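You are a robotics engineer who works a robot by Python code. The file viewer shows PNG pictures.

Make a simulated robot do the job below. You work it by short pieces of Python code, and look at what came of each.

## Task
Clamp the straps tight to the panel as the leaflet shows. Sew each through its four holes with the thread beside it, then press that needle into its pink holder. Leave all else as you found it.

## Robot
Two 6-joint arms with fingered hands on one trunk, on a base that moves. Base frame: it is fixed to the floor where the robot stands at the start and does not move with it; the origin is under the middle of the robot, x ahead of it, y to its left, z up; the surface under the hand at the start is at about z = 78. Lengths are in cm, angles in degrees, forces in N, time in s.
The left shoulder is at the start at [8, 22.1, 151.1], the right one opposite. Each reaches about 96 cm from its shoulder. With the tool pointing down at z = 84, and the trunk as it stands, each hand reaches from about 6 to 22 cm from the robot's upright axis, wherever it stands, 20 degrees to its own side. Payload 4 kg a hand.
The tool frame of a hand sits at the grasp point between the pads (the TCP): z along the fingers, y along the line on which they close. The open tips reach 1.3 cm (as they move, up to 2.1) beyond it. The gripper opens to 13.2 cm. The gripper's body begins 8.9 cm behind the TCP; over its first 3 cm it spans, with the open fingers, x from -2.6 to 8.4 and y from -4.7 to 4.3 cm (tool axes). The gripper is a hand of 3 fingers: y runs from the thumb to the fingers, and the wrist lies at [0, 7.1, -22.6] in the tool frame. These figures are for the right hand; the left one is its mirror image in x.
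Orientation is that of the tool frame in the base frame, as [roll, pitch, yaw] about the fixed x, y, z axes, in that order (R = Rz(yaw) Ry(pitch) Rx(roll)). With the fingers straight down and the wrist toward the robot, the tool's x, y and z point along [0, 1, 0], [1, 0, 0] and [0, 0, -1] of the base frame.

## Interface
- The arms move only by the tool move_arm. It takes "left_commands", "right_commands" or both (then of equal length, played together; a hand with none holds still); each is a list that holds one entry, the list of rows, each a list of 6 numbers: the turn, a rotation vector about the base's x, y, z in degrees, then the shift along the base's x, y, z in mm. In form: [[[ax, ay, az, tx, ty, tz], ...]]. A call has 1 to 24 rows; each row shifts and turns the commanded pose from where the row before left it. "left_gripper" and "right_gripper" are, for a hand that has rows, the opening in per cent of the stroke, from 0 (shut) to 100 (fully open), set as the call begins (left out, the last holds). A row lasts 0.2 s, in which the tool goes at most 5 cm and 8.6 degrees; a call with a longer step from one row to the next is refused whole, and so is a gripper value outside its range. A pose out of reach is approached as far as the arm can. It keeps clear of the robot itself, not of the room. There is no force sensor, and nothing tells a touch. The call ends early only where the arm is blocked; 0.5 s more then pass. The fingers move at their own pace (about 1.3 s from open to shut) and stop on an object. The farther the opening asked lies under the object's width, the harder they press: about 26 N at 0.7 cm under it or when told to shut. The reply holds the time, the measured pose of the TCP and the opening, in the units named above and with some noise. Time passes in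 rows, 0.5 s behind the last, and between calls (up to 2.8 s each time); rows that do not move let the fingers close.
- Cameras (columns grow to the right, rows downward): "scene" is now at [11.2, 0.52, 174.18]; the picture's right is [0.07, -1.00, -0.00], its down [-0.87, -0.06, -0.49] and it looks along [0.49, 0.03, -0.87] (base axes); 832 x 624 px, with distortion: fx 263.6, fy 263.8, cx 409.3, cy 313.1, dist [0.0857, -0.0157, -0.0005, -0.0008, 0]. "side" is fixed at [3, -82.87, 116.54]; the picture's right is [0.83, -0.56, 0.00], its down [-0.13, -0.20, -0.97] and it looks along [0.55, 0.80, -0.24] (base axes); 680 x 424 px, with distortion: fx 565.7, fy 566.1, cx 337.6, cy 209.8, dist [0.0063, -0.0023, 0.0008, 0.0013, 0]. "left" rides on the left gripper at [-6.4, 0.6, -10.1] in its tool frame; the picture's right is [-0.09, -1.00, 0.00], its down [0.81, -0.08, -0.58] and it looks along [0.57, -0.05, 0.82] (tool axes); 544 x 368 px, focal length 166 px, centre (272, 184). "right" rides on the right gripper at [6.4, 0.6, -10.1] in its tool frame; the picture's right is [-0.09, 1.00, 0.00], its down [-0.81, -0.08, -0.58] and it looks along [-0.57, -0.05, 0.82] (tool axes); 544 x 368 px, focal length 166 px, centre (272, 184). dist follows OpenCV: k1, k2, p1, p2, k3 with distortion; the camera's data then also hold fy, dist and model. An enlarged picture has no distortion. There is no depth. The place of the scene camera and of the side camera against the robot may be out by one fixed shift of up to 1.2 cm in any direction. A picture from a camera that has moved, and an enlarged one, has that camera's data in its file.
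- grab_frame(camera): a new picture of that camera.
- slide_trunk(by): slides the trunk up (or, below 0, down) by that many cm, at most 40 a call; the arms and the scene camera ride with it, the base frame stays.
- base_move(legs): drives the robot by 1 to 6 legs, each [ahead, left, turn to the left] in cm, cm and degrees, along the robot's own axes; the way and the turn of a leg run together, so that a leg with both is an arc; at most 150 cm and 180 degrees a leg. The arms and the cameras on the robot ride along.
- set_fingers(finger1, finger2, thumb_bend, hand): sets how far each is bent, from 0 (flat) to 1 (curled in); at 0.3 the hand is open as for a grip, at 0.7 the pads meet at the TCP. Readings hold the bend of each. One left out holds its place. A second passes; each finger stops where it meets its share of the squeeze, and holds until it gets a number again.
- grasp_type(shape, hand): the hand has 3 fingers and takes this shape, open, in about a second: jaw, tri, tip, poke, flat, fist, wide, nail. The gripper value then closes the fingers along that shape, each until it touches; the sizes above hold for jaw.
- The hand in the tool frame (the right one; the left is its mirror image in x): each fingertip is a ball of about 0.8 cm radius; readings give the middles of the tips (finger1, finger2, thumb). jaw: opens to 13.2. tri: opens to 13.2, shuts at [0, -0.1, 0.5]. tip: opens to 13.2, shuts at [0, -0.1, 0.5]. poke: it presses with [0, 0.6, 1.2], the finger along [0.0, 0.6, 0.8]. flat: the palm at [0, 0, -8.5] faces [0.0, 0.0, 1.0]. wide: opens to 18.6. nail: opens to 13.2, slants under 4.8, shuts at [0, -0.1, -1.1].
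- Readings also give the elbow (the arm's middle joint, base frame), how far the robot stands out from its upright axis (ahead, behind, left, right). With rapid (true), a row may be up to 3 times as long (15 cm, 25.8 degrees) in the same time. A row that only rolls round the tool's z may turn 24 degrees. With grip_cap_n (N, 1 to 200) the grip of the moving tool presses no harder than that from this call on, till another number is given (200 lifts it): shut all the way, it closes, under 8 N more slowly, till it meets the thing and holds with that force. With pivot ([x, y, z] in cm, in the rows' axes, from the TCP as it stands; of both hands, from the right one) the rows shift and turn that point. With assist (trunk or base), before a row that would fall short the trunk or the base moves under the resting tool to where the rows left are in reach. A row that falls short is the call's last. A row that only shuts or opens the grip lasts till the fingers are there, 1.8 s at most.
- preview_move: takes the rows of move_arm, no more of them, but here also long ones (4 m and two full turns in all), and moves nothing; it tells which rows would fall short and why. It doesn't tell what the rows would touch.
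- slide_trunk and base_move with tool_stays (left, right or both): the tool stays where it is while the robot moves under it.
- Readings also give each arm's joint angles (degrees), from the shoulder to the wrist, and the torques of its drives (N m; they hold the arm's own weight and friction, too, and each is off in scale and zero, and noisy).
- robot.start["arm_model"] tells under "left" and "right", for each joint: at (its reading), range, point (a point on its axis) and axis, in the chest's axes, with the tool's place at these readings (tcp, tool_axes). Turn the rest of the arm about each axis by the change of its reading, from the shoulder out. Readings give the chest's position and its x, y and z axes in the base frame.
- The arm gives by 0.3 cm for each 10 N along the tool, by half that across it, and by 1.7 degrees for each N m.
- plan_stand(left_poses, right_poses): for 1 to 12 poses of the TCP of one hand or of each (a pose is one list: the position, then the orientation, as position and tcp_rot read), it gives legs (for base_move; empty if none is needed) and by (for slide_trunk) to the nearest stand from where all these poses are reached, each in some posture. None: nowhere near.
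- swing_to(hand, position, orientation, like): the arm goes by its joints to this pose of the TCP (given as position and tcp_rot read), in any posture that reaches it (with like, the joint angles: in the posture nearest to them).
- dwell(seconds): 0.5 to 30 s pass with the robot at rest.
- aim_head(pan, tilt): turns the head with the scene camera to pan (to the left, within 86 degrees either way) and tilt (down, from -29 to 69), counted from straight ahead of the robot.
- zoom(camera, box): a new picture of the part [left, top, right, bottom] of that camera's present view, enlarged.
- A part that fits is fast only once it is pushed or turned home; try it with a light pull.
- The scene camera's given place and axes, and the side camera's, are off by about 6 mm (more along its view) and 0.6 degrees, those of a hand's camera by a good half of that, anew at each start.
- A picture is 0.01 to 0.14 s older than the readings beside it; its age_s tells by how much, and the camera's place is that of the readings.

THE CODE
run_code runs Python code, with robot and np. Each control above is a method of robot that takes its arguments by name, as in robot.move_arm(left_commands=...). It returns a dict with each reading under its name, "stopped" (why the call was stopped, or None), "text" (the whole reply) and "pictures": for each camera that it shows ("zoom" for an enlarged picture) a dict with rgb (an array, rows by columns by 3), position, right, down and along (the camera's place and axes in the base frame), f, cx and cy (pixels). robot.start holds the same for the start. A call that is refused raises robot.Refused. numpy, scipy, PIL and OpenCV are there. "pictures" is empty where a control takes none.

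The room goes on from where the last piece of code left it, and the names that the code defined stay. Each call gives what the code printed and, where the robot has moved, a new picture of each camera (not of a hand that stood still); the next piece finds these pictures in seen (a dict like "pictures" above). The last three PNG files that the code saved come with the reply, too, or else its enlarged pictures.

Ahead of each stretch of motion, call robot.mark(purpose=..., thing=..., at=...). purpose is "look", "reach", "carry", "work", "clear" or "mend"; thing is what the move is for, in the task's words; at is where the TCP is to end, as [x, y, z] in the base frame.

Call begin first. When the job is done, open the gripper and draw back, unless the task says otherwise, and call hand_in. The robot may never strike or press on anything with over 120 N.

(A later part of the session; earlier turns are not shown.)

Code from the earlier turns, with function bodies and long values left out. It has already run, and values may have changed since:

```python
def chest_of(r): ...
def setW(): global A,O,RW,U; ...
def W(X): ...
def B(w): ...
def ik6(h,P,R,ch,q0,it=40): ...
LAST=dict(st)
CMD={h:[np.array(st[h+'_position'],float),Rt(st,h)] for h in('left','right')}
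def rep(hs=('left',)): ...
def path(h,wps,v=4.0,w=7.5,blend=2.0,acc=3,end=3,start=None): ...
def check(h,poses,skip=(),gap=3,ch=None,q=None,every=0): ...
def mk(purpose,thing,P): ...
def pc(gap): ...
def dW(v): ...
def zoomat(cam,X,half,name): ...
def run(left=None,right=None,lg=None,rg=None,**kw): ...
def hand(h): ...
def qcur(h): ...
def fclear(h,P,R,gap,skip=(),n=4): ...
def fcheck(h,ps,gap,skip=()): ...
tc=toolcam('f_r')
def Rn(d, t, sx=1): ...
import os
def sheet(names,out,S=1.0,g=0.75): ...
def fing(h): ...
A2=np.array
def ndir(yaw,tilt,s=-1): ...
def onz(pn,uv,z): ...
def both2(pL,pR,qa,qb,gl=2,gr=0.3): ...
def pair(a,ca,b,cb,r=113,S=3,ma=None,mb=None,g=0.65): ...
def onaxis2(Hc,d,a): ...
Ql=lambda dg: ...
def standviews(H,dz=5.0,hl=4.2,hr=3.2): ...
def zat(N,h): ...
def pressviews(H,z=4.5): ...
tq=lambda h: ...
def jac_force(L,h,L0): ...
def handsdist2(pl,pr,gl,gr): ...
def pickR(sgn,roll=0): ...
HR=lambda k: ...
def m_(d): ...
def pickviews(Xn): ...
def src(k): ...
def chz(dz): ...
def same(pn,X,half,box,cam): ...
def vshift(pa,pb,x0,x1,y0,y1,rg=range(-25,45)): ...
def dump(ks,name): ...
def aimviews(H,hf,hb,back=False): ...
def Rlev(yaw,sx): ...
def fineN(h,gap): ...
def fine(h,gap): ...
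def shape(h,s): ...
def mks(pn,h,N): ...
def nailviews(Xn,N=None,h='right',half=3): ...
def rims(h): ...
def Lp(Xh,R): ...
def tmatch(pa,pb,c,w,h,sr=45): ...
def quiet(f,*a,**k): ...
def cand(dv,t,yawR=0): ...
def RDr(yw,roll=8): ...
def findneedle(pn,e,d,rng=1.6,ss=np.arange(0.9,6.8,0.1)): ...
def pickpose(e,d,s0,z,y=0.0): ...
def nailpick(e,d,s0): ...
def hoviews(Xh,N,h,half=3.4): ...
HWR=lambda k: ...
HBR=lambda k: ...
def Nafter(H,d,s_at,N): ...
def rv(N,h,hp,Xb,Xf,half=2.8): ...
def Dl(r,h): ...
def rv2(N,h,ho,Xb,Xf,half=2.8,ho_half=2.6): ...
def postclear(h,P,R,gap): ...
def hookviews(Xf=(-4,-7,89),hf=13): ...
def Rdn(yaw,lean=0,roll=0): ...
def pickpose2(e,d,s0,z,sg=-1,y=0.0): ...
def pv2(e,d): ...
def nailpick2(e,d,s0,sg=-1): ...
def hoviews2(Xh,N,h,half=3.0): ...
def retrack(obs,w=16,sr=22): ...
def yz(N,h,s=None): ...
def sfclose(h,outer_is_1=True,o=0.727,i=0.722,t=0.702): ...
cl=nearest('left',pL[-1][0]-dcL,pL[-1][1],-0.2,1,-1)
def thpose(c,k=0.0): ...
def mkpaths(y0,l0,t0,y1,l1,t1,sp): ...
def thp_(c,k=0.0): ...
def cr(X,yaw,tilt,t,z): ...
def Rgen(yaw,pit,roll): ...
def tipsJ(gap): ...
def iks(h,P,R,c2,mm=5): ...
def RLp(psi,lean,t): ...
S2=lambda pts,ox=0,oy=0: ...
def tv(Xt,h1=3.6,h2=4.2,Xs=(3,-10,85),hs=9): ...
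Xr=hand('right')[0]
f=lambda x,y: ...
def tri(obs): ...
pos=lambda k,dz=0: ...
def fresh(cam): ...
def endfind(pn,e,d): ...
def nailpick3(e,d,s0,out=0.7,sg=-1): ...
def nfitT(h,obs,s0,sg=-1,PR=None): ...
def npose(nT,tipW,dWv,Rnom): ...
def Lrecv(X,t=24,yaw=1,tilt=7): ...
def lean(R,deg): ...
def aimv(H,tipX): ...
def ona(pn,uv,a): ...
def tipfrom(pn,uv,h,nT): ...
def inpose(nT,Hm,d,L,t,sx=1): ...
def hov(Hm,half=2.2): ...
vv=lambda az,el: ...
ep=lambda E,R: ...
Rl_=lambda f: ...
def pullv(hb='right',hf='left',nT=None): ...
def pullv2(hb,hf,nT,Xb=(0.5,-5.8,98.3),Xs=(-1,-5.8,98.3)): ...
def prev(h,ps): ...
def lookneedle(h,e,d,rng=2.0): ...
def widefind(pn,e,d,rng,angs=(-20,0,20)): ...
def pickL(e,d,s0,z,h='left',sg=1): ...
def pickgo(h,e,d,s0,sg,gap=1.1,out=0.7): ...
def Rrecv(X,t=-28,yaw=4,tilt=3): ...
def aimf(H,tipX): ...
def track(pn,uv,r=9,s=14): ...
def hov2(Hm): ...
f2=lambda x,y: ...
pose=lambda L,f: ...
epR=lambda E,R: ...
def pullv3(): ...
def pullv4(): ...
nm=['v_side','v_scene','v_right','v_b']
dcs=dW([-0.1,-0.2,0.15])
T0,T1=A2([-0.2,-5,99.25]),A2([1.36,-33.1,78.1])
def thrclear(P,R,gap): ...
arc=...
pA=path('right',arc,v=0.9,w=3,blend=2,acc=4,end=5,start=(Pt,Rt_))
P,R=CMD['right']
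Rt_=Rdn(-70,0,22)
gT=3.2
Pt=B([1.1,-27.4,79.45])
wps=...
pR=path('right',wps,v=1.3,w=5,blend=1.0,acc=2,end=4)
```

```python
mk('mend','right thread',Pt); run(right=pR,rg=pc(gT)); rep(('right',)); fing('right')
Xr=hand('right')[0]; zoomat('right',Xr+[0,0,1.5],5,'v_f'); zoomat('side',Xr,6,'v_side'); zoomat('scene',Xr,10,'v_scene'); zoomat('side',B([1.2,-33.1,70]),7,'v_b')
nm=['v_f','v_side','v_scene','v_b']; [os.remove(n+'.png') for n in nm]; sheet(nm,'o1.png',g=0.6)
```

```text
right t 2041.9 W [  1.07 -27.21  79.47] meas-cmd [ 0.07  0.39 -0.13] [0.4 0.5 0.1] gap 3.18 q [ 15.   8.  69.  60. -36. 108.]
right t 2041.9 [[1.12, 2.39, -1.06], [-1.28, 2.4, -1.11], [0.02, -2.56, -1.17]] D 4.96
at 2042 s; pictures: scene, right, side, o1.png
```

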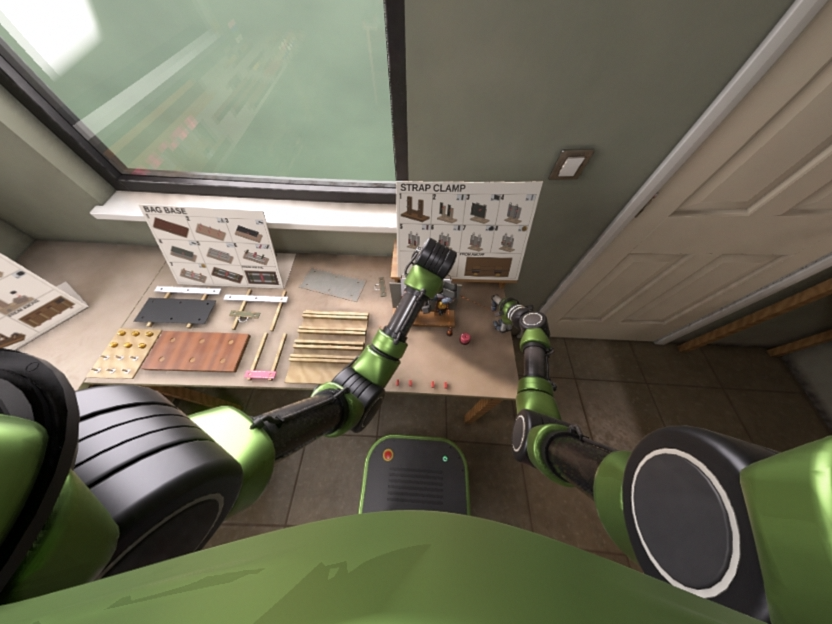

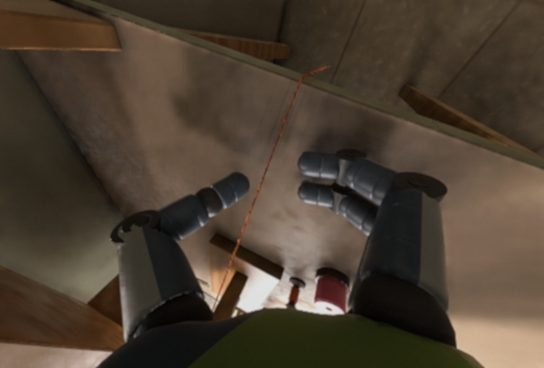

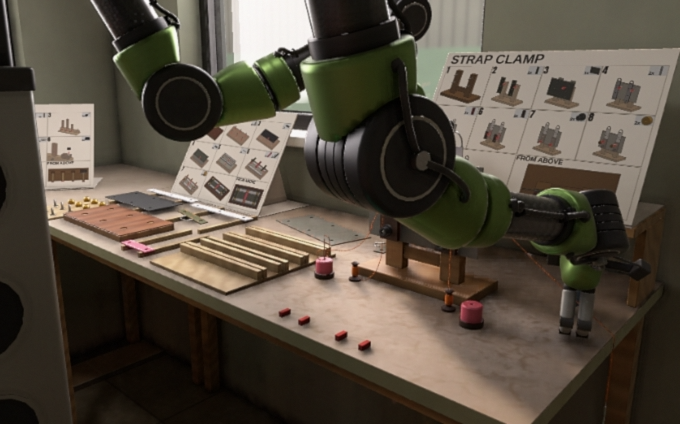

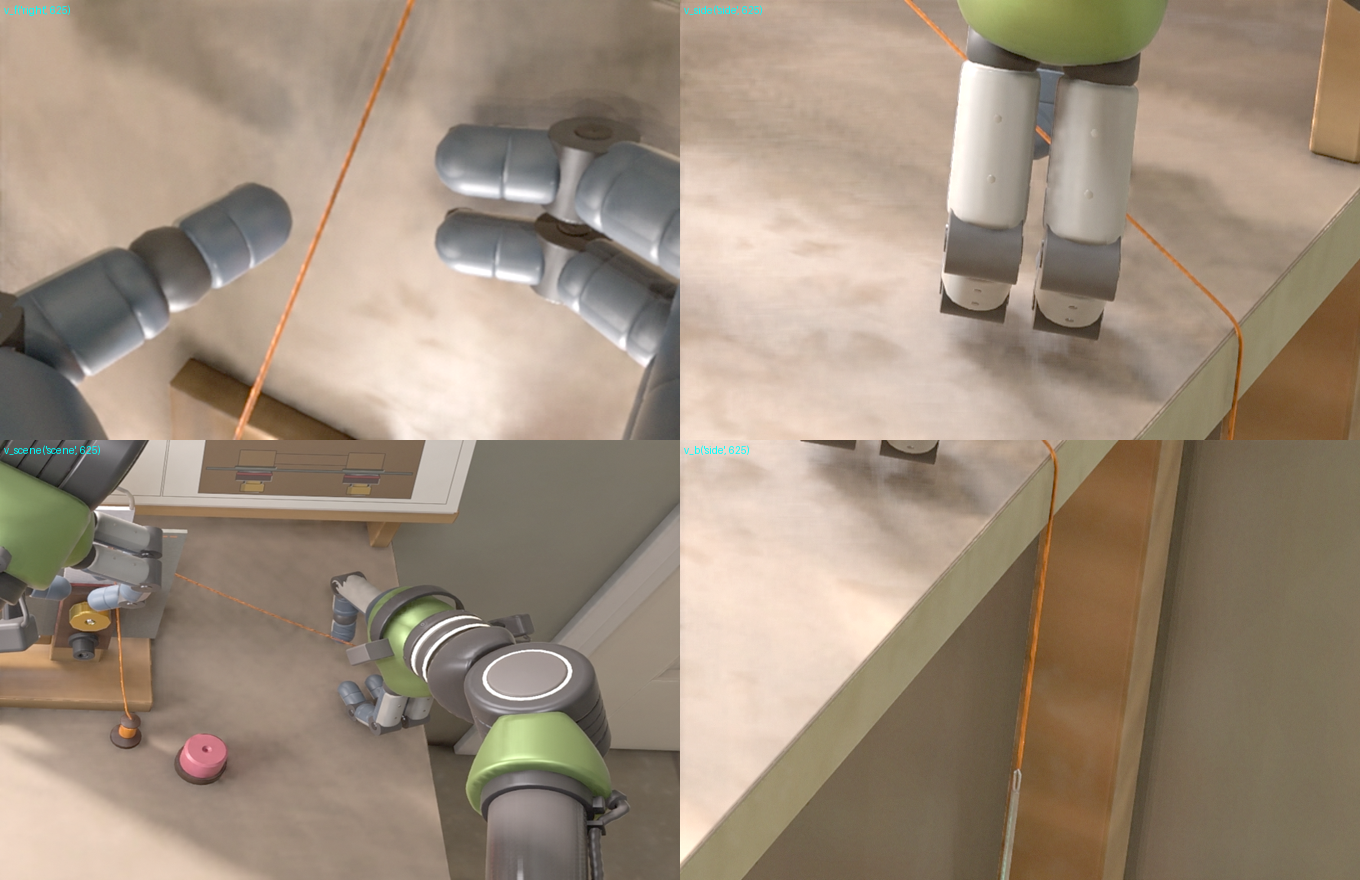

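```python
P,R=CMD['right']
arc=[(B([0.3,-28.6,82])+dcs,Rt_),(B([-1.0,-31.5,87])+dcs,Rdn(-70,0,18)),(B([-2.0,-33.0,91.5])+dcs,Rdn(-70,0,14)),(B([-2.5,-33.3,94.5])+dcs,Rdn(-70,0,12))]
pA=path('right',arc,v=0.85,w=3,blend=2,acc=4,end=6); check('right',pA,gap=0); fcheck('right',pA,-0.5)
mk('mend','right thread',pA[-1][0]); run(right=[(P,R)],rg=0,grip_cap_n=4); fing('right'); run(right=pA); rep(('right',)); fing('right')
def hangv():
    Xr=hand('right')[0]; zoomat('right',Xr+[0,0,0.5],5,'v_f'); zoomat('side',Xr-[0,0,9],13,'v_side'); zoomat('scene',B([-5,-22,85]),16,'v_scene'); zoomat('side',B([-3,-12,90]),12,'v_b')
    nm=['v_f','v_side','v_scene','v_b']; [os.remove(n+'.png') for n in nm]; sheet(nm,'o1.png',g=0.6)
hangv()
```

```text
right 24 rows; ikerr 0.0 joint margin (np.float64(35.5), 23, array([ 21.,   8.,  98.,  34., -67., 136.])) max step 2 end q [ 21.   8.  98.  34. -67. 136.] 
   clear [(0.2, 'table', 'tip', 0), (1.9, 'leaflet', 'finger', 7), (2.8, 'legR', 'finger', 0), (4.0, 'shelf', 'finger', 6)]
  fine right [(1.3, 'leaflet', 'thumb', 7), (1.3, 'table', 'hub', 0), (2.4, 'legR', 'thumb', 0), (3.4, 'shelf', 'thumb', 7), (10.2, 'holdR', 'hub', 0)]
right t 2043.7 [[1.18, 0.53, -1.15], [-1.17, 0.55, -1.05], [0.05, -0.63, -1.36]] D 1.17
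right t 2048.9 W [ -2.52 -33.3   94.43] meas-cmd [ 0.08  0.2  -0.22] [0.6 0.2 0.6] gap 0.02 q [ 22.   8.  99.  35. -67. 136.]
right t 2048.9 [[1.13, 0.44, -1.14], [-1.21, 0.41, -1.14], [0.0, -0.5, -1.37]] D 0.93
at 2049 s; pictures: scene, right, side, o1.png
```

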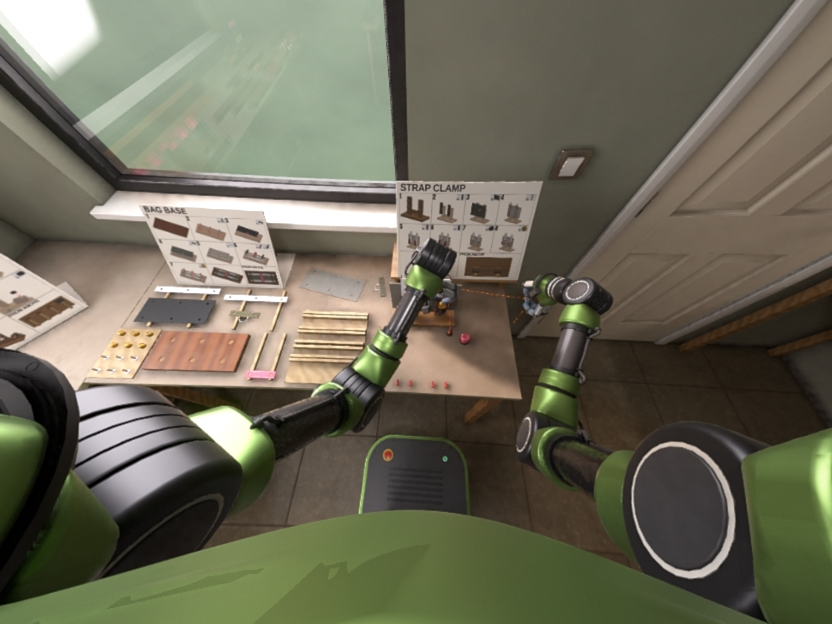

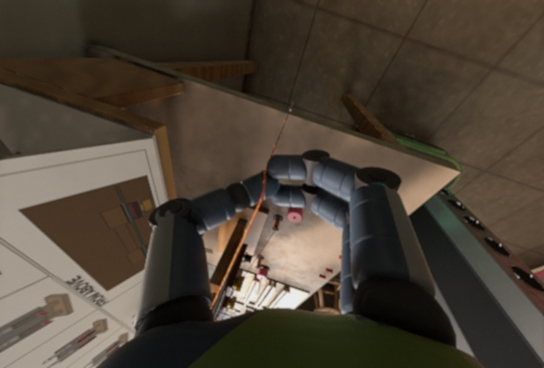

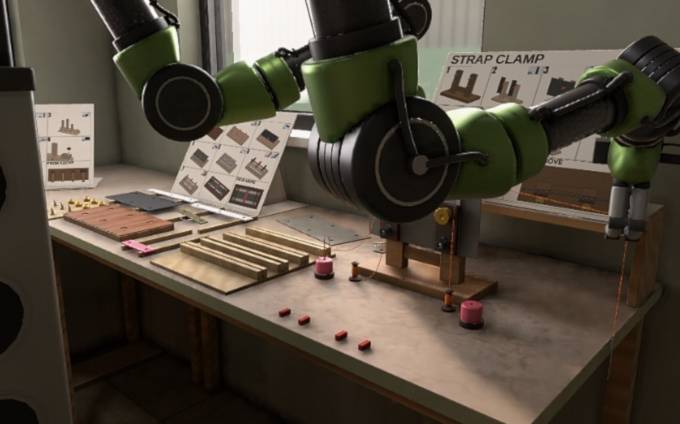

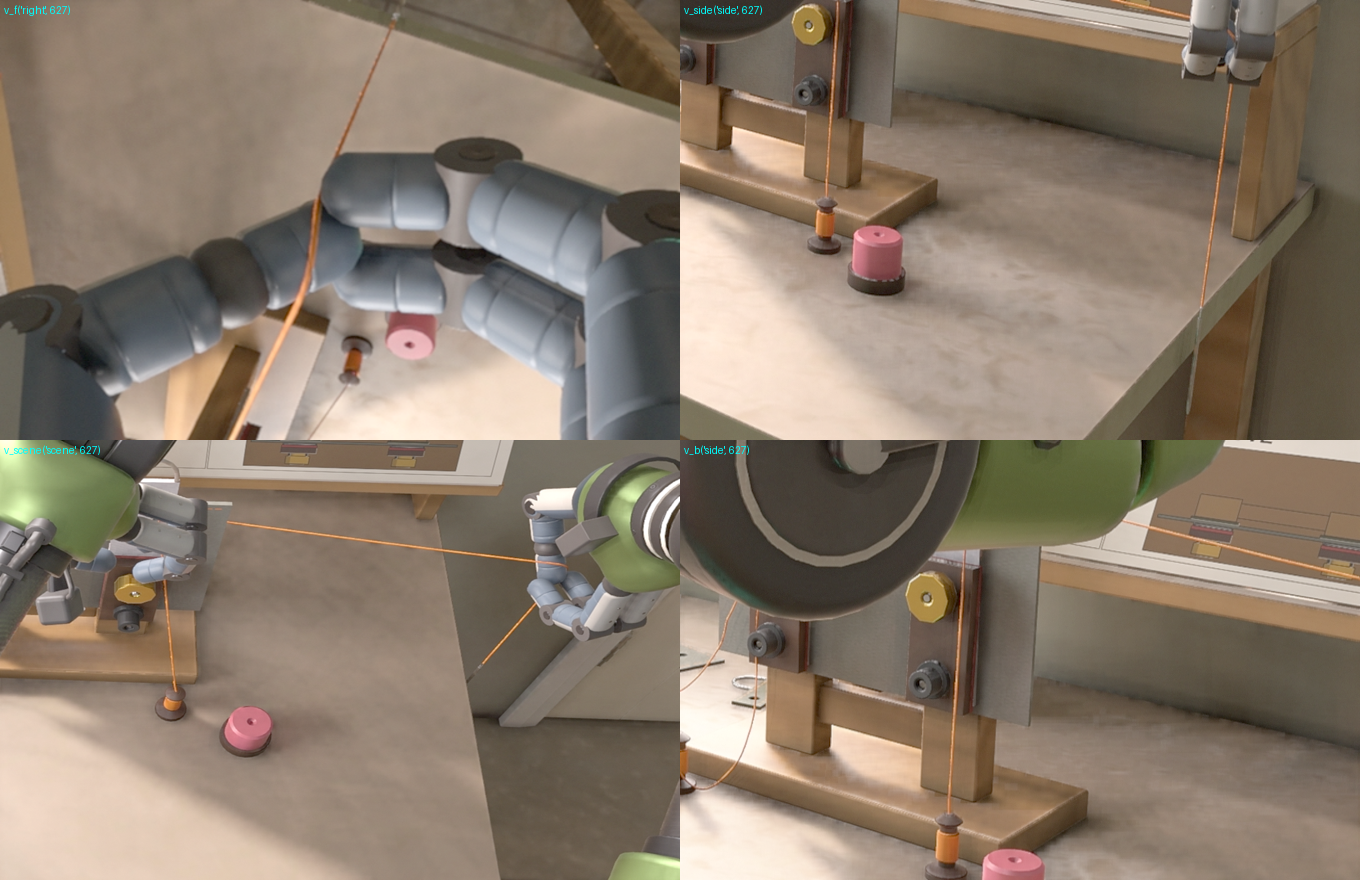

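```python
ch=chest_of(LAST); TP=A2([0,-0.9,-2.2])
tp=lambda X,R:(B(X)-R@TP+dcs,R)
wps=[tp([-4.5,-33.3,99.2],Rdn(-70,0,14)),tp([-9,-28.3,101.2],Rdn(-70,0,18)),tp([-14.3,-23,98.7],Rdn(-70,0,25)),tp([-18.9,-18.4,93.2],Rdn(-70,0,31)),tp([-21.2,-16.2,88],Rdn(-70,0,33))]
pA=path('right',wps,v=1.1,w=3,blend=3,acc=4,end=5); check('right',pA,gap=0,every=5); fcheck('right',pA,-0.5); both2([tuple(CMD['left'])]*len(pA),pA,qcur('left'),qcur('right'),1.3,0); ok,t=prev('right',pA); print(ok,t)
```

```text
0 [ -2.8 -33.5  94.8] [ 22.   8.  99.  35. -67. 137.] [(7.8, 'shelf', 'tip'), (7.9, 'leaflet', 'tip')]
   5 [ -6.1 -32.2  97.5] [ 23.   2. 109.  36. -70. 138.] [(12.0, 'shelf', 'tip'), (12.1, 'leaflet', 'tip')]
   10 [ -9.6 -28.3  98.5] [ 20.  -6. 119.  37. -66. 140.] [(15.7, 'leaflet', 'tip'), (15.7, 'shelf', 'tip')]
   15 [-13.1 -24.5  97. ] [ 17. -16. 123.  40. -57. 136.] [(15.5, 'holdR', 'tip'), (15.8, 'pan', 'finger')]
   20 [-16.2 -21.2  94.1] [ 13. -25. 122.  46. -44. 129.] [(12.8, 'holdR', 'tip'), (14.5, 'table', 'tip')]
   25 [-18.8 -18.3  90.4] [  8. -31. 118.  57. -32. 117.] [(10.5, 'holdR', 'tip'), (10.7, 'table', 'tip')]
   30 [-20.6 -16.5  86.4] [  3. -33. 111.  73. -23. 101.] [(6.7, 'table', 'tip'), (9.2, 'blk3', 'tip')]
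right 33 rows; ikerr 0.0 joint margin (np.float64(23.6), 17, array([ 16., -20., 123.,  42., -52., 134.])) max step 4 end q [  2. -33. 110.  76. -22.  98.] 
   clear [(6.1, 'table', 'tip', 32), (7.8, 'shelf', 'tip', 0), (7.9, 'leaflet', 'tip', 0), (8.2, 'legR', 'tip', 0)]
  fine right [(6.7, 'table', 'hub', 32), (7.8, 'leaflet', 'thumb', 0), (8.2, 'shelf', 'thumb', 0), (8.6, 'blk3', 'hub', 32), (9.0, 'legR', 'thumb', 0)]
arms (np.float64(13.0), 'tip', 'finger') [21.2, 21.2, 21.4, 21.4, 21.1, 20.6, 20.0, 19.5, 19.0, 18.5, 18.0, 17.4, 16.7, 16.0, 15.3, 14.7, 14.2, 13.8, 13.4, 13.2, 13.0, 13.0, 13.0, 13.1, 13.3, 13.6, 13.9, 14.2, 14.6, 15.0, 15.3, 15.5, 15.6] 
 hands [20.1, 20.1, 20.2, 20.0, 19.6, 19.0, 18.4, 17.8, 17.2, 16.7, 16.2, 15.7, 15.3, 15.0, 14.6, 14.0, 13.6, 13.1, 12.7, 12.4, 12.2, 12.1, 12.0, 12.1, 12.3, 12.6, 13.1, 13.5, 14.1, 14.6, 15.0, 15.2, 15.4]
True every row is in reach
right fingertips at the last pose, as now bent (base frame): [[54.1, -31.7, 86.2], [52.8, -29.7, 86.2], [54.0, -30.3, 86.9]]
at 2049 s; pictures: scene, side
```

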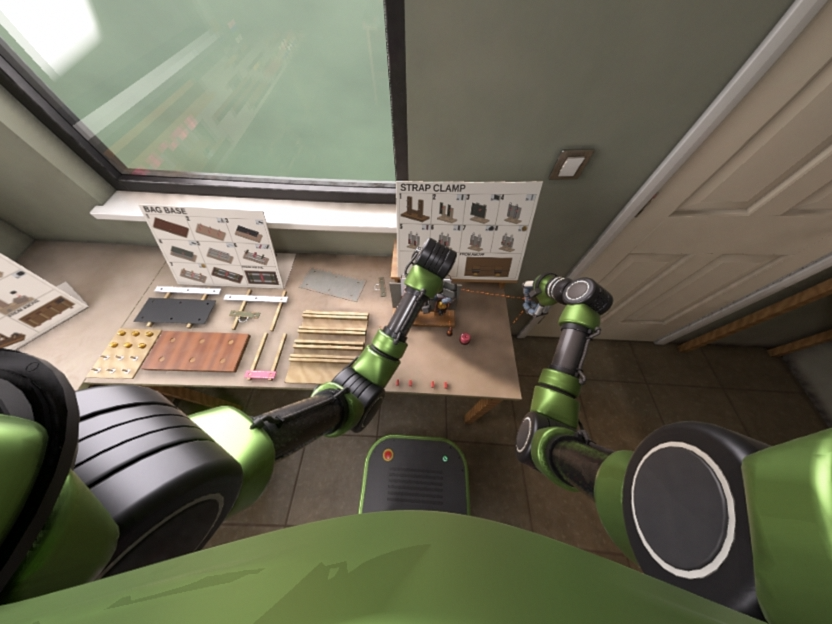

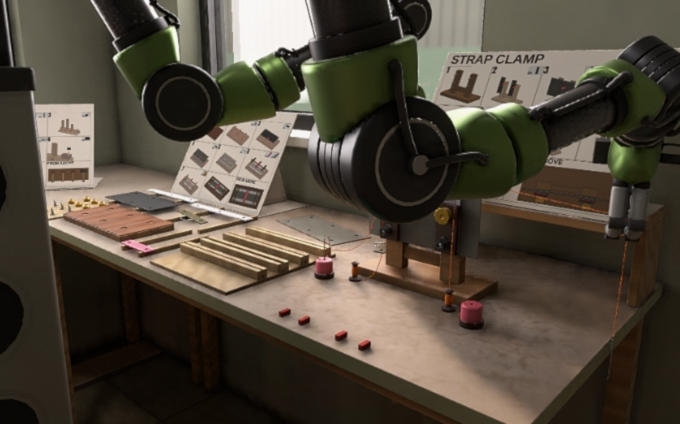

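```python
pA1=path('right',wps[:3],v=1.1,w=3,blend=3,acc=4,end=3)
mk('mend','right needle',wps[-1][0]); run(right=pA1); rep(('right',)); fing('right')
def hangv():
    Xr=hand('right')[0]; zoomat('right',Xr+[0,0,0.5],5,'v_f'); zoomat('side',B([-7,-30,80]),7,'v_side'); zoomat('scene',B([-8,-22,85]),16,'v_scene'); zoomat('right',B([-7,-30,79]),8,'v_b')
    nm=['v_f','v_side','v_scene','v_b']; [os.remove(n+'.png') for n in nm]; sheet(nm,'o1.png',g=0.6)
hangv()
```

```text
right t 2053.1 W [-14.15 -22.8   96.34] meas-cmd [ 0.14  0.36 -0.14] [0.1 0.3 0.3] gap 0.02 q [ 16. -20. 124.  42. -53. 134.]
right t 2053.1 [[1.13, 0.44, -1.14], [-1.21, 0.41, -1.14], [0.0, -0.5, -1.37]] D 0.93
at 2055 s; pictures: scene, right, side, o1.png
```

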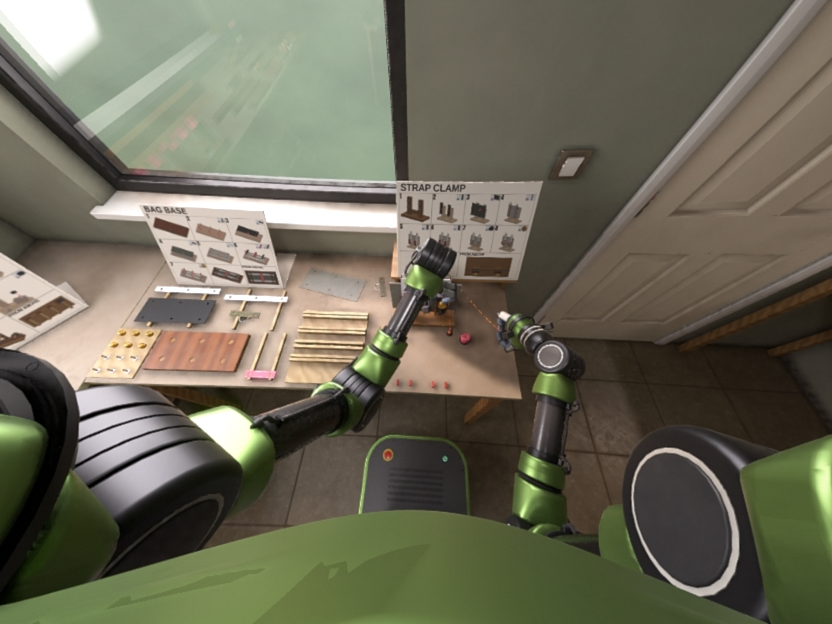

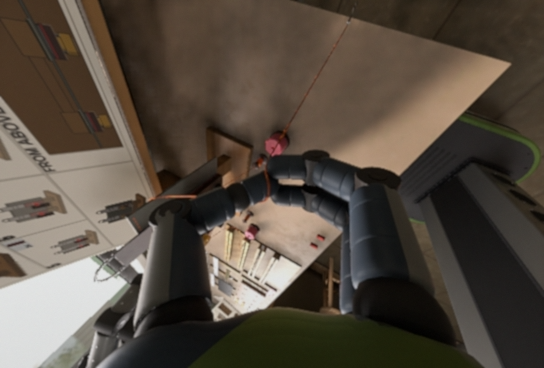

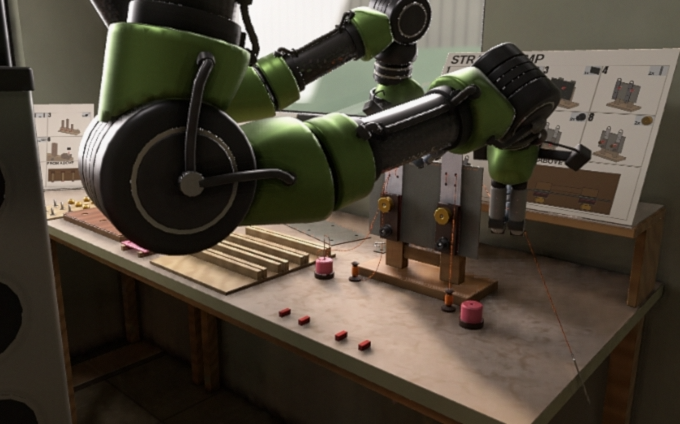

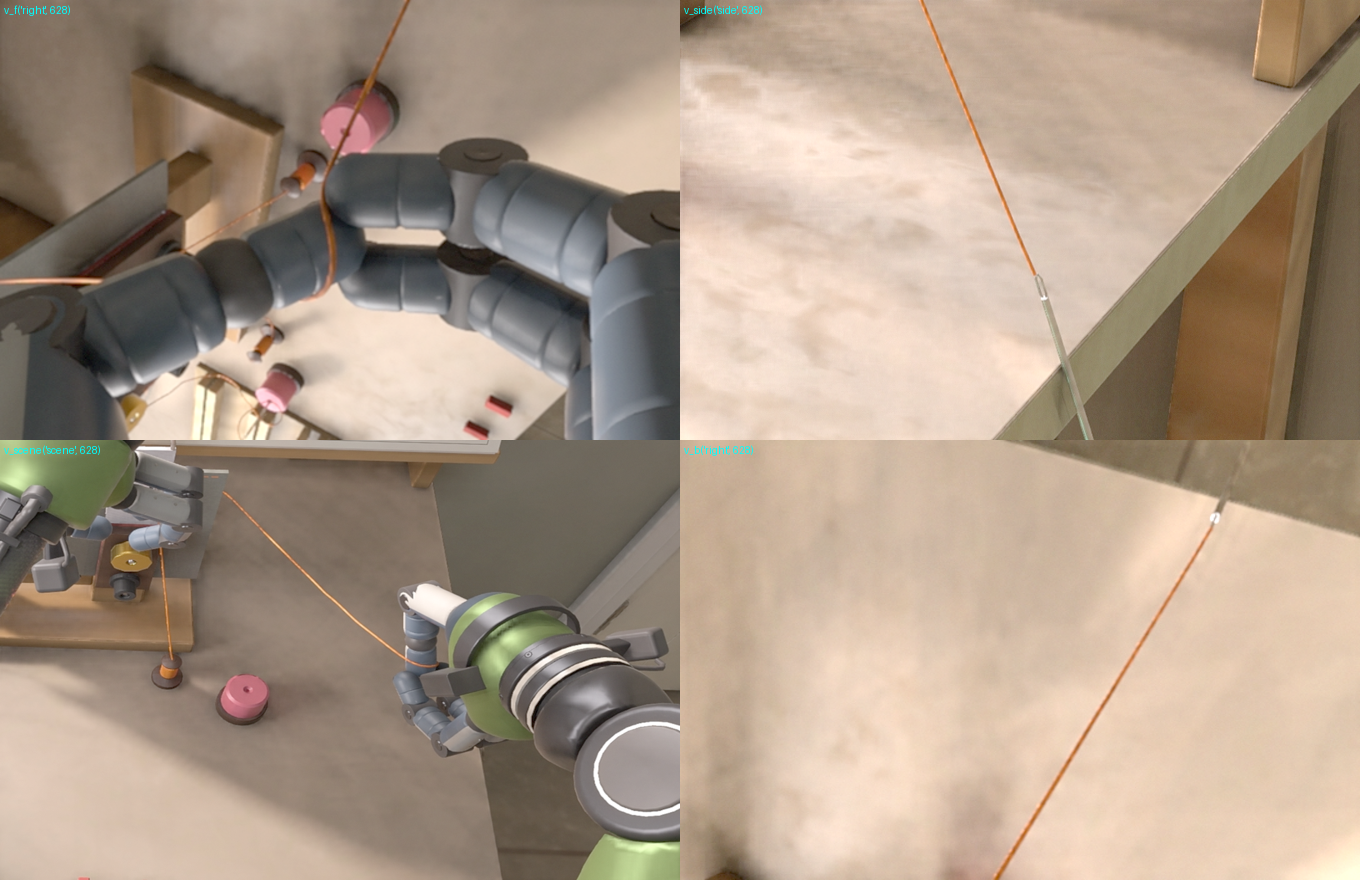

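```python
print(onz('v_b',((1226-680)*0.8,(503-440)*368/440),78.1))
for a_,u_ in((-16.5,-23.5),(-14,-22),(-12,-22)):
    for yw in(-70,-60,-50,-40):
        d_=A2([np.cos(np.radians(yw)),np.sin(np.radians(yw)),0]); o=[]
        for z,ro in((77.6,-8),(79,-8),(81,-14)):
            P_=B(A2([a_,u_,z])+2*d_); q,e=ik6('right',P_,Rdn(yw+180,0,ro),ch,A2([1,23,60,-13,-112,-25.])); o.append(round(q[4]))
        print(a_,u_,yw,o,q.round())
```

```text
[-12.84 -32.81  78.1 ]
-16.5 -23.5 -70 [-112, -115, -114] [   5.    2.   88.  -12. -114.  -27.]
-16.5 -23.5 -60 [-110, -112, -111] [   4.    2.   88.  -15. -111.  -37.]
-16.5 -23.5 -50 [-107, -109, -109] [   3.    2.   88.  -19. -109.  -46.]
-16.5 -23.5 -40 [-104, -106, -105] [   3.    2.   88.  -21. -105.  -56.]
-14 -22 -70 [-112, -114, -113] [   2.    5.   84.  -10. -113.  -24.]
-14 -22 -60 [-110, -112, -111] [   2.    6.   84.  -14. -111.  -34.]
-14 -22 -50 [-107, -109, -109] [   1.    6.   83.  -18. -109.  -44.]
-14 -22 -40 [-104, -106, -106] [   1.    6.   83.  -21. -106.  -53.]
-12 -22 -70 [-111, -113, -113] [   2.    9.   80.  -10. -113.  -24.]
-12 -22 -60 [-108, -111, -111] [   2.    9.   80.  -14. -111.  -34.]
-12 -22 -50 [-106, -108, -108] [   1.    9.   79.  -18. -108.  -44.]
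-12 -22 -40 [-102, -105, -105] [   0.    9.   79.  -21. -105.  -53.]
at 2055 s; pictures: none, as the robot has not moved
```

```python
Hc=A2(HR('lo')); d2=-ndir(5,5,1); nR0={'eT':A2([2.0,-0.15,-0.37]),'dT':A2([-1,0,0.])}
P1,R1=npose(nR0,onaxis2(Hc,d2,0.7),d2,RW@Rn(-d2,-28,1)); PLf,RLf=Lrecv(onaxis2(Hc,d2,-3.2),24,2,7)
for dz in(0,3,6,9):
    c2=(ch[0]+[0,0,dz],ch[1]); o=[]
    for e_,yw in(((-19,-22.5),-75),((-19,-22.5),-62)):
        d_=A2([np.cos(np.radians(yw)),np.sin(np.radians(yw)),0])
        o.append([round(ik6('right',B(A2([*e_,z])+2*d_),Rdn(yw+180,0,ro),c2,A2([1,23,60,-13,-112,-25.]))[0][4]) for z,ro in((77.6,-8),(79,-8),(81,-14))])
    print(dz,o,'R in',ik6('right',P1,R1,c2,A2([0,20,90,0,-90,70.]))[0].round(),'L recv',ik6('left',PLf,RLf,c2,qcur('left'))[0].round())
```

```text
0 [[-114, -117, -115], [-112, -114, -113]] R in [  1.  36.  54.  68. -94.  84.] L recv [ -30.   27.   79.  -18. -108.  -63.]
3 [[-109, -112, -110], [-107, -109, -108]] R in [  1.  37.  47.  68. -92.  78.] L recv [ -30.   27.   75.  -18. -104.  -61.]
6 [[-103, -106, -105], [-101, -104, -103]] R in [  1.  39.  38.  68. -89.  72.] L recv [-30.  26.  70. -17. -99. -60.]
9 [[-97, -100, -99], [-95, -98, -97]] R in [  1.  46.  21.  68. -85.  61.] L recv [-30.  27.  65. -17. -94. -58.]
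at 2055 s; pictures: none, as the robot has not moved
```

```python
wps=[tp([-16.8,-17.5,97.5],Rdn(-70,0,27)),tp([-19.8,-13.6,92.5],Rdn(-70,0,30)),tp([-22.5,-12.2,88.8],Rdn(-70,0,31)),tp([-25.6,-14.2,86.2],Rdn(-70,0,31))]
pA=path('right',wps,v=1.1,w=3,blend=2,acc=3,end=5); check('right',pA,gap=0,every=5); fcheck('right',pA,-0.5); r_=both2([tuple(CMD['left'])]*len(pA),pA,qcur('left'),qcur('right'),1.3,0); ok,t=prev('right',pA); print(ok,t,r_)
hd=min(handsdist2(tuple(CMD['left']),p,1.3,-0.5)[0] for p in pA); print(hd); assert ok and hd>3
mk('mend','right needle',wps[-1][0]); run(right=pA); rep(('right',)); fing('right')
def hangv(Xn=(-17,-26,78)):
    Xr=hand('right')[0]; zoomat('right',Xr+[0,0,0.5],5,'v_f'); zoomat('side',B(Xn),7,'v_side'); zoomat('scene',B([-12,-18,83]),16,'v_scene'); zoomat('right',B(Xn),8,'v_b')
    nm=['v_f','v_side','v_scene','v_b']; [os.remove(n+'.png') for n in nm]; sheet(nm,'o1.png',g=0.6)
hangv()
```

```text
0 [-14.4 -22.8  96.4] [ 15. -20. 124.  42. -52. 134.] [(14.7, 'holdR', 'tip'), (15.5, 'pan', 'finger')]
   5 [-16.4 -18.5  95.4] [  6. -25. 125.  38. -42. 139.] [(13.6, 'holdR', 'tip'), (14.5, 'pan', 'finger')]
   10 [-18.6 -15.1  92.1] [ -2. -30. 121.  37. -28. 140.] [(11.6, 'holdR', 'tip'), (12.4, 'table', 'tip')]
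   15 [-21.1 -12.9  88.1] [-10. -33. 115.  39. -15. 139.] [(8.5, 'blk3', 'tip'), (8.5, 'table', 'tip')]
   20 [-24.5 -13.7  84.7] [ -9. -37. 110.  72. -11. 104.] [(5.0, 'table', 'tip'), (5.4, 'blk3', 'tip')]
right 24 rows; ikerr 0.0 joint margin (np.float64(22.2), 5, array([  6., -25., 125.,  38., -42., 139.])) max step 11 end q [ -7. -37. 109.  82. -13.  93.] 
   clear [(4.3, 'table', 'tip', 23), (5.2, 'blk3', 'tip', 22), (8.7, 'blk2', 'tip', 19), (10.7, 'holdR', 'tip', 14)]
  fine right [(5.0, 'table', 'hub', 23), (6.1, 'blk3', 'hub', 20), (9.4, 'blk2', 'hub', 19), (11.9, 'holdR', 'fing', 15), (13.9, 'pan', 'thumb', 5)]
arms (np.float64(10.0), 'tip', 'finger') [13.6, 13.1, 12.3, 11.7, 11.0, 10.5, 10.2, 10.0, 10.0, 10.2, 10.4, 10.7, 11.1, 11.6, 12.2, 12.9, 13.7, 14.7, 15.7, 16.7, 17.6, 18.2, 18.6, 18.8] 
 hands [12.8, 12.3, 11.5, 10.8, 10.1, 9.5, 9.1, 9.0, 9.0, 9.2, 9.4, 9.8, 10.3, 11.0, 11.7, 12.5, 13.4, 14.4, 15.5, 16.5, 17.3, 18.0, 18.4, 18.6]
True every row is in reach
right fingertips at the last pose, as now bent (base frame): [[49.3, -30.8, 84.5], [47.9, -28.9, 84.6], [49.2, -29.5, 85.2]] None
9.17
right t 2062.9 W [-25.22 -14.    83.87] meas-cmd [ 0.14  0.28 -0.13] [0.4 0.1 0.3] gap 0.02 q [ -8. -38. 110.  83. -12.  93.]
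right t 2062.9 [[1.13, 0.44, -1.14], [-1.21, 0.41, -1.14], [0.0, -0.5, -1.37]] D 0.93
at 2065 s; pictures: scene, right, side, o1.png
```

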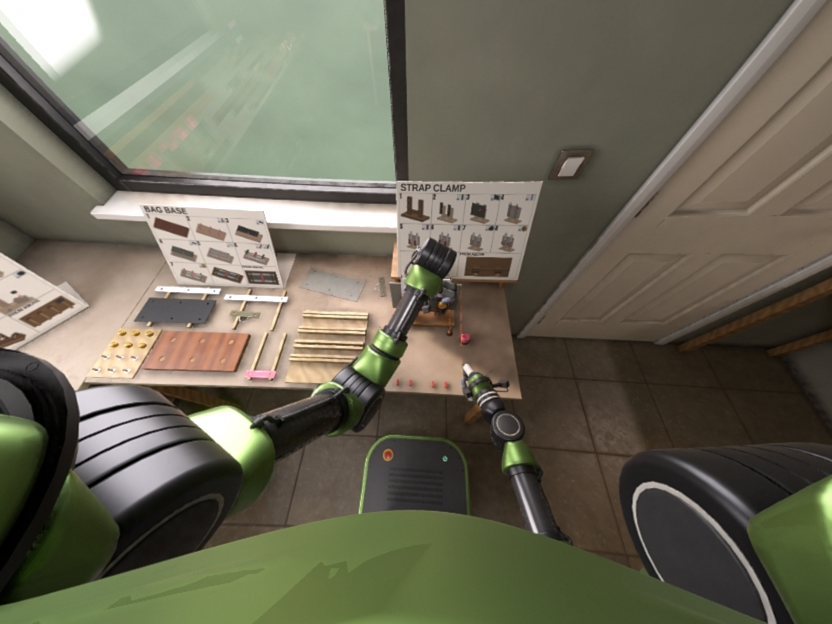

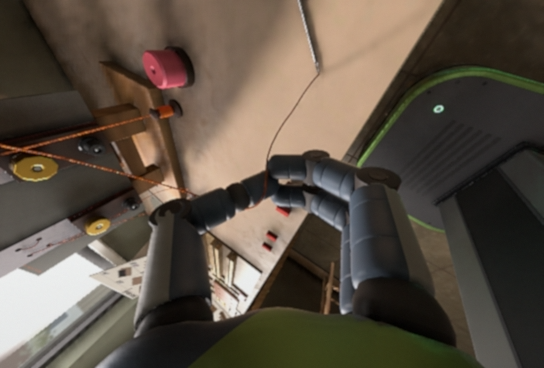

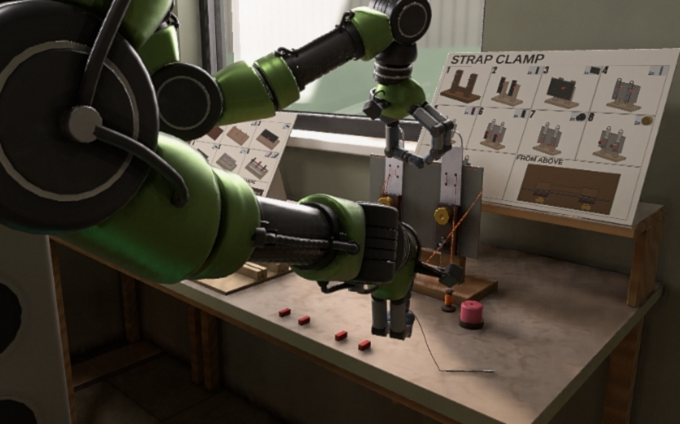

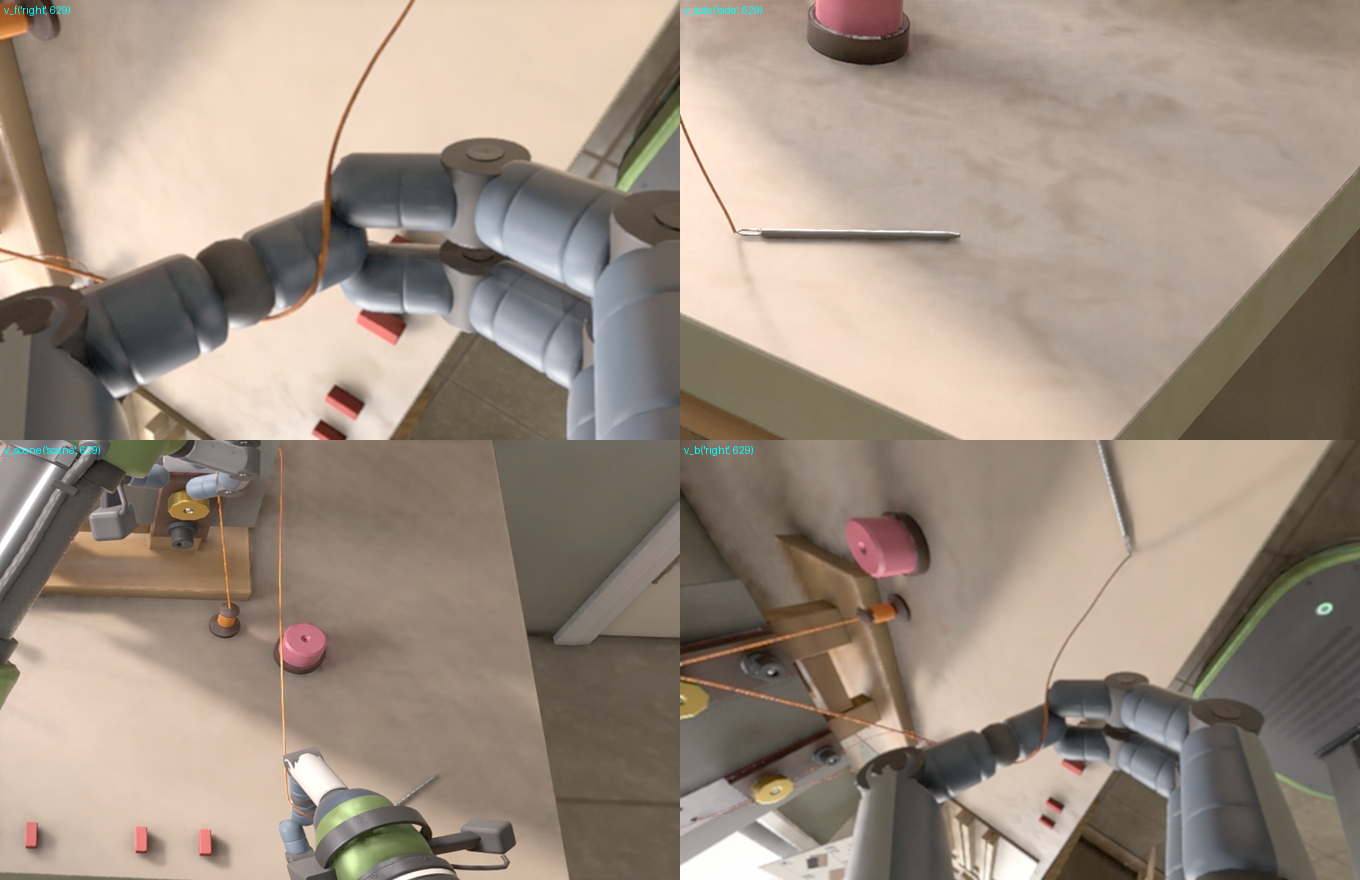

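```python
eS,tS=onz('v_side',(57,232*424/440),78.18),onz('v_side',(280,235*424/440),78.18); print(eS,tS,np.linalg.norm(tS-eS)); eH=onz('v_b',((1130-680)*0.8,(555-440)*368/440),78.18); oH=onz('v_b',((1100-680)*0.8,2),78.18); print(eH,oH,np.degrees(np.arctan2(*(oH-eH)[1::-1])),np.degrees(np.arctan2(*(tS-eS)[1::-1])))
print('front edge',onz('v_side',(0,316*424/440),78.05),onz('v_side',(290,438*424/440),78.05))
for k in range(2):
    fresh('side'); zoomat('side',B((eS+tS)/2),3.5,'n%d'%k); os.remove('n%d.png'%k); print(findneedle('n%d'%k,eS,(tS-eS)/np.linalg.norm(tS-eS),rng=2.0))
ms=[np.array([B(eS),B(tS)])]; pair('n0',(340,212),'n1',(340,212),r=170,S=2,ma=ms,mb=ms,g=0.9)
```

```text
[-24.19 -19.72  78.18] [-19.49 -25.12  78.18] 7.152765848888767
[-24.3  -19.52  78.18] [-21.54 -22.74  78.18] -49.2613548990373 -49.01290423954077
front edge [-29.25 -20.9   78.05] [-28.83 -30.18  78.05]
(array([-24.9 , -20.34,  78.18]), array([ 0.68, -0.73,  0.  ]), np.float64(1.2), np.float64(-0.84))
(array([-24.97, -20.4 ,  78.18]), array([ 0.67, -0.74,  0.  ]), np.float64(1.1), np.float64(-0.96))
at 2068 s; pictures: o2.png
```

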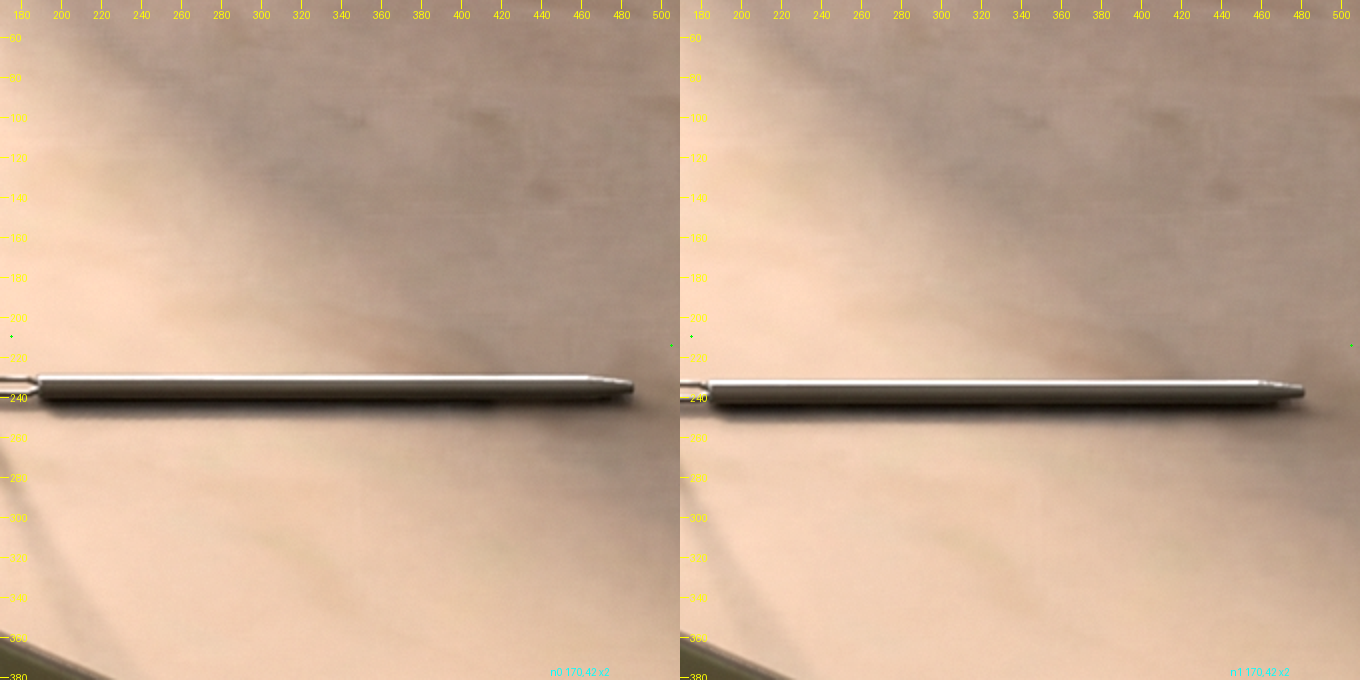

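```python
p1=path('right',[(B([-20,-16.5,87]),Rdn(-70,0,26)),(B([-14.5,-19.5,87.5]),Rdn(-68,0,20))],v=1.8,w=4,blend=2,acc=2,end=2)
p2=[p1[-1]]+path('right',[(B([-14.0,-21,88.6]),Rdn(-62,0,16)),(B([-17,-25,90]),Rdn(-35,-2,2))],v=0.9,w=6,blend=1,acc=4,end=2,start=p1[-1]); check('right',p1+p2,gap=4); assert prev('right',p1+p2)[0]
mk('clear','right thread',p2[-1][0]); run(right=p1); run(right=p2,rg=pc(4.0)); rep(('right',)); hangv((-21,-22,78))
```

```text
right 20 rows; ikerr 0.0 joint margin (np.float64(28.6), 19, array([ 16.,  -8., 111.,  39., -86., 111.])) max step 11 end q [ 16.  -8. 111.  39. -86. 111.] 
   clear [(3.7, 'table', 'tip', 0), (5.5, 'blk3', 'tip', 0), (5.9, 'holdR', 'tip', 8), (9.5, 'blk2', 'tip', 0)]
right t 2076.8 W [-17.05 -24.81  89.97] meas-cmd [-0.05  0.19 -0.03] [ 0.3  0.5 -0.1] gap 3.97 q [ 16.  -8. 112.  39. -87. 112.]
at 2078 s; pictures: scene, right, side, o1.png
```

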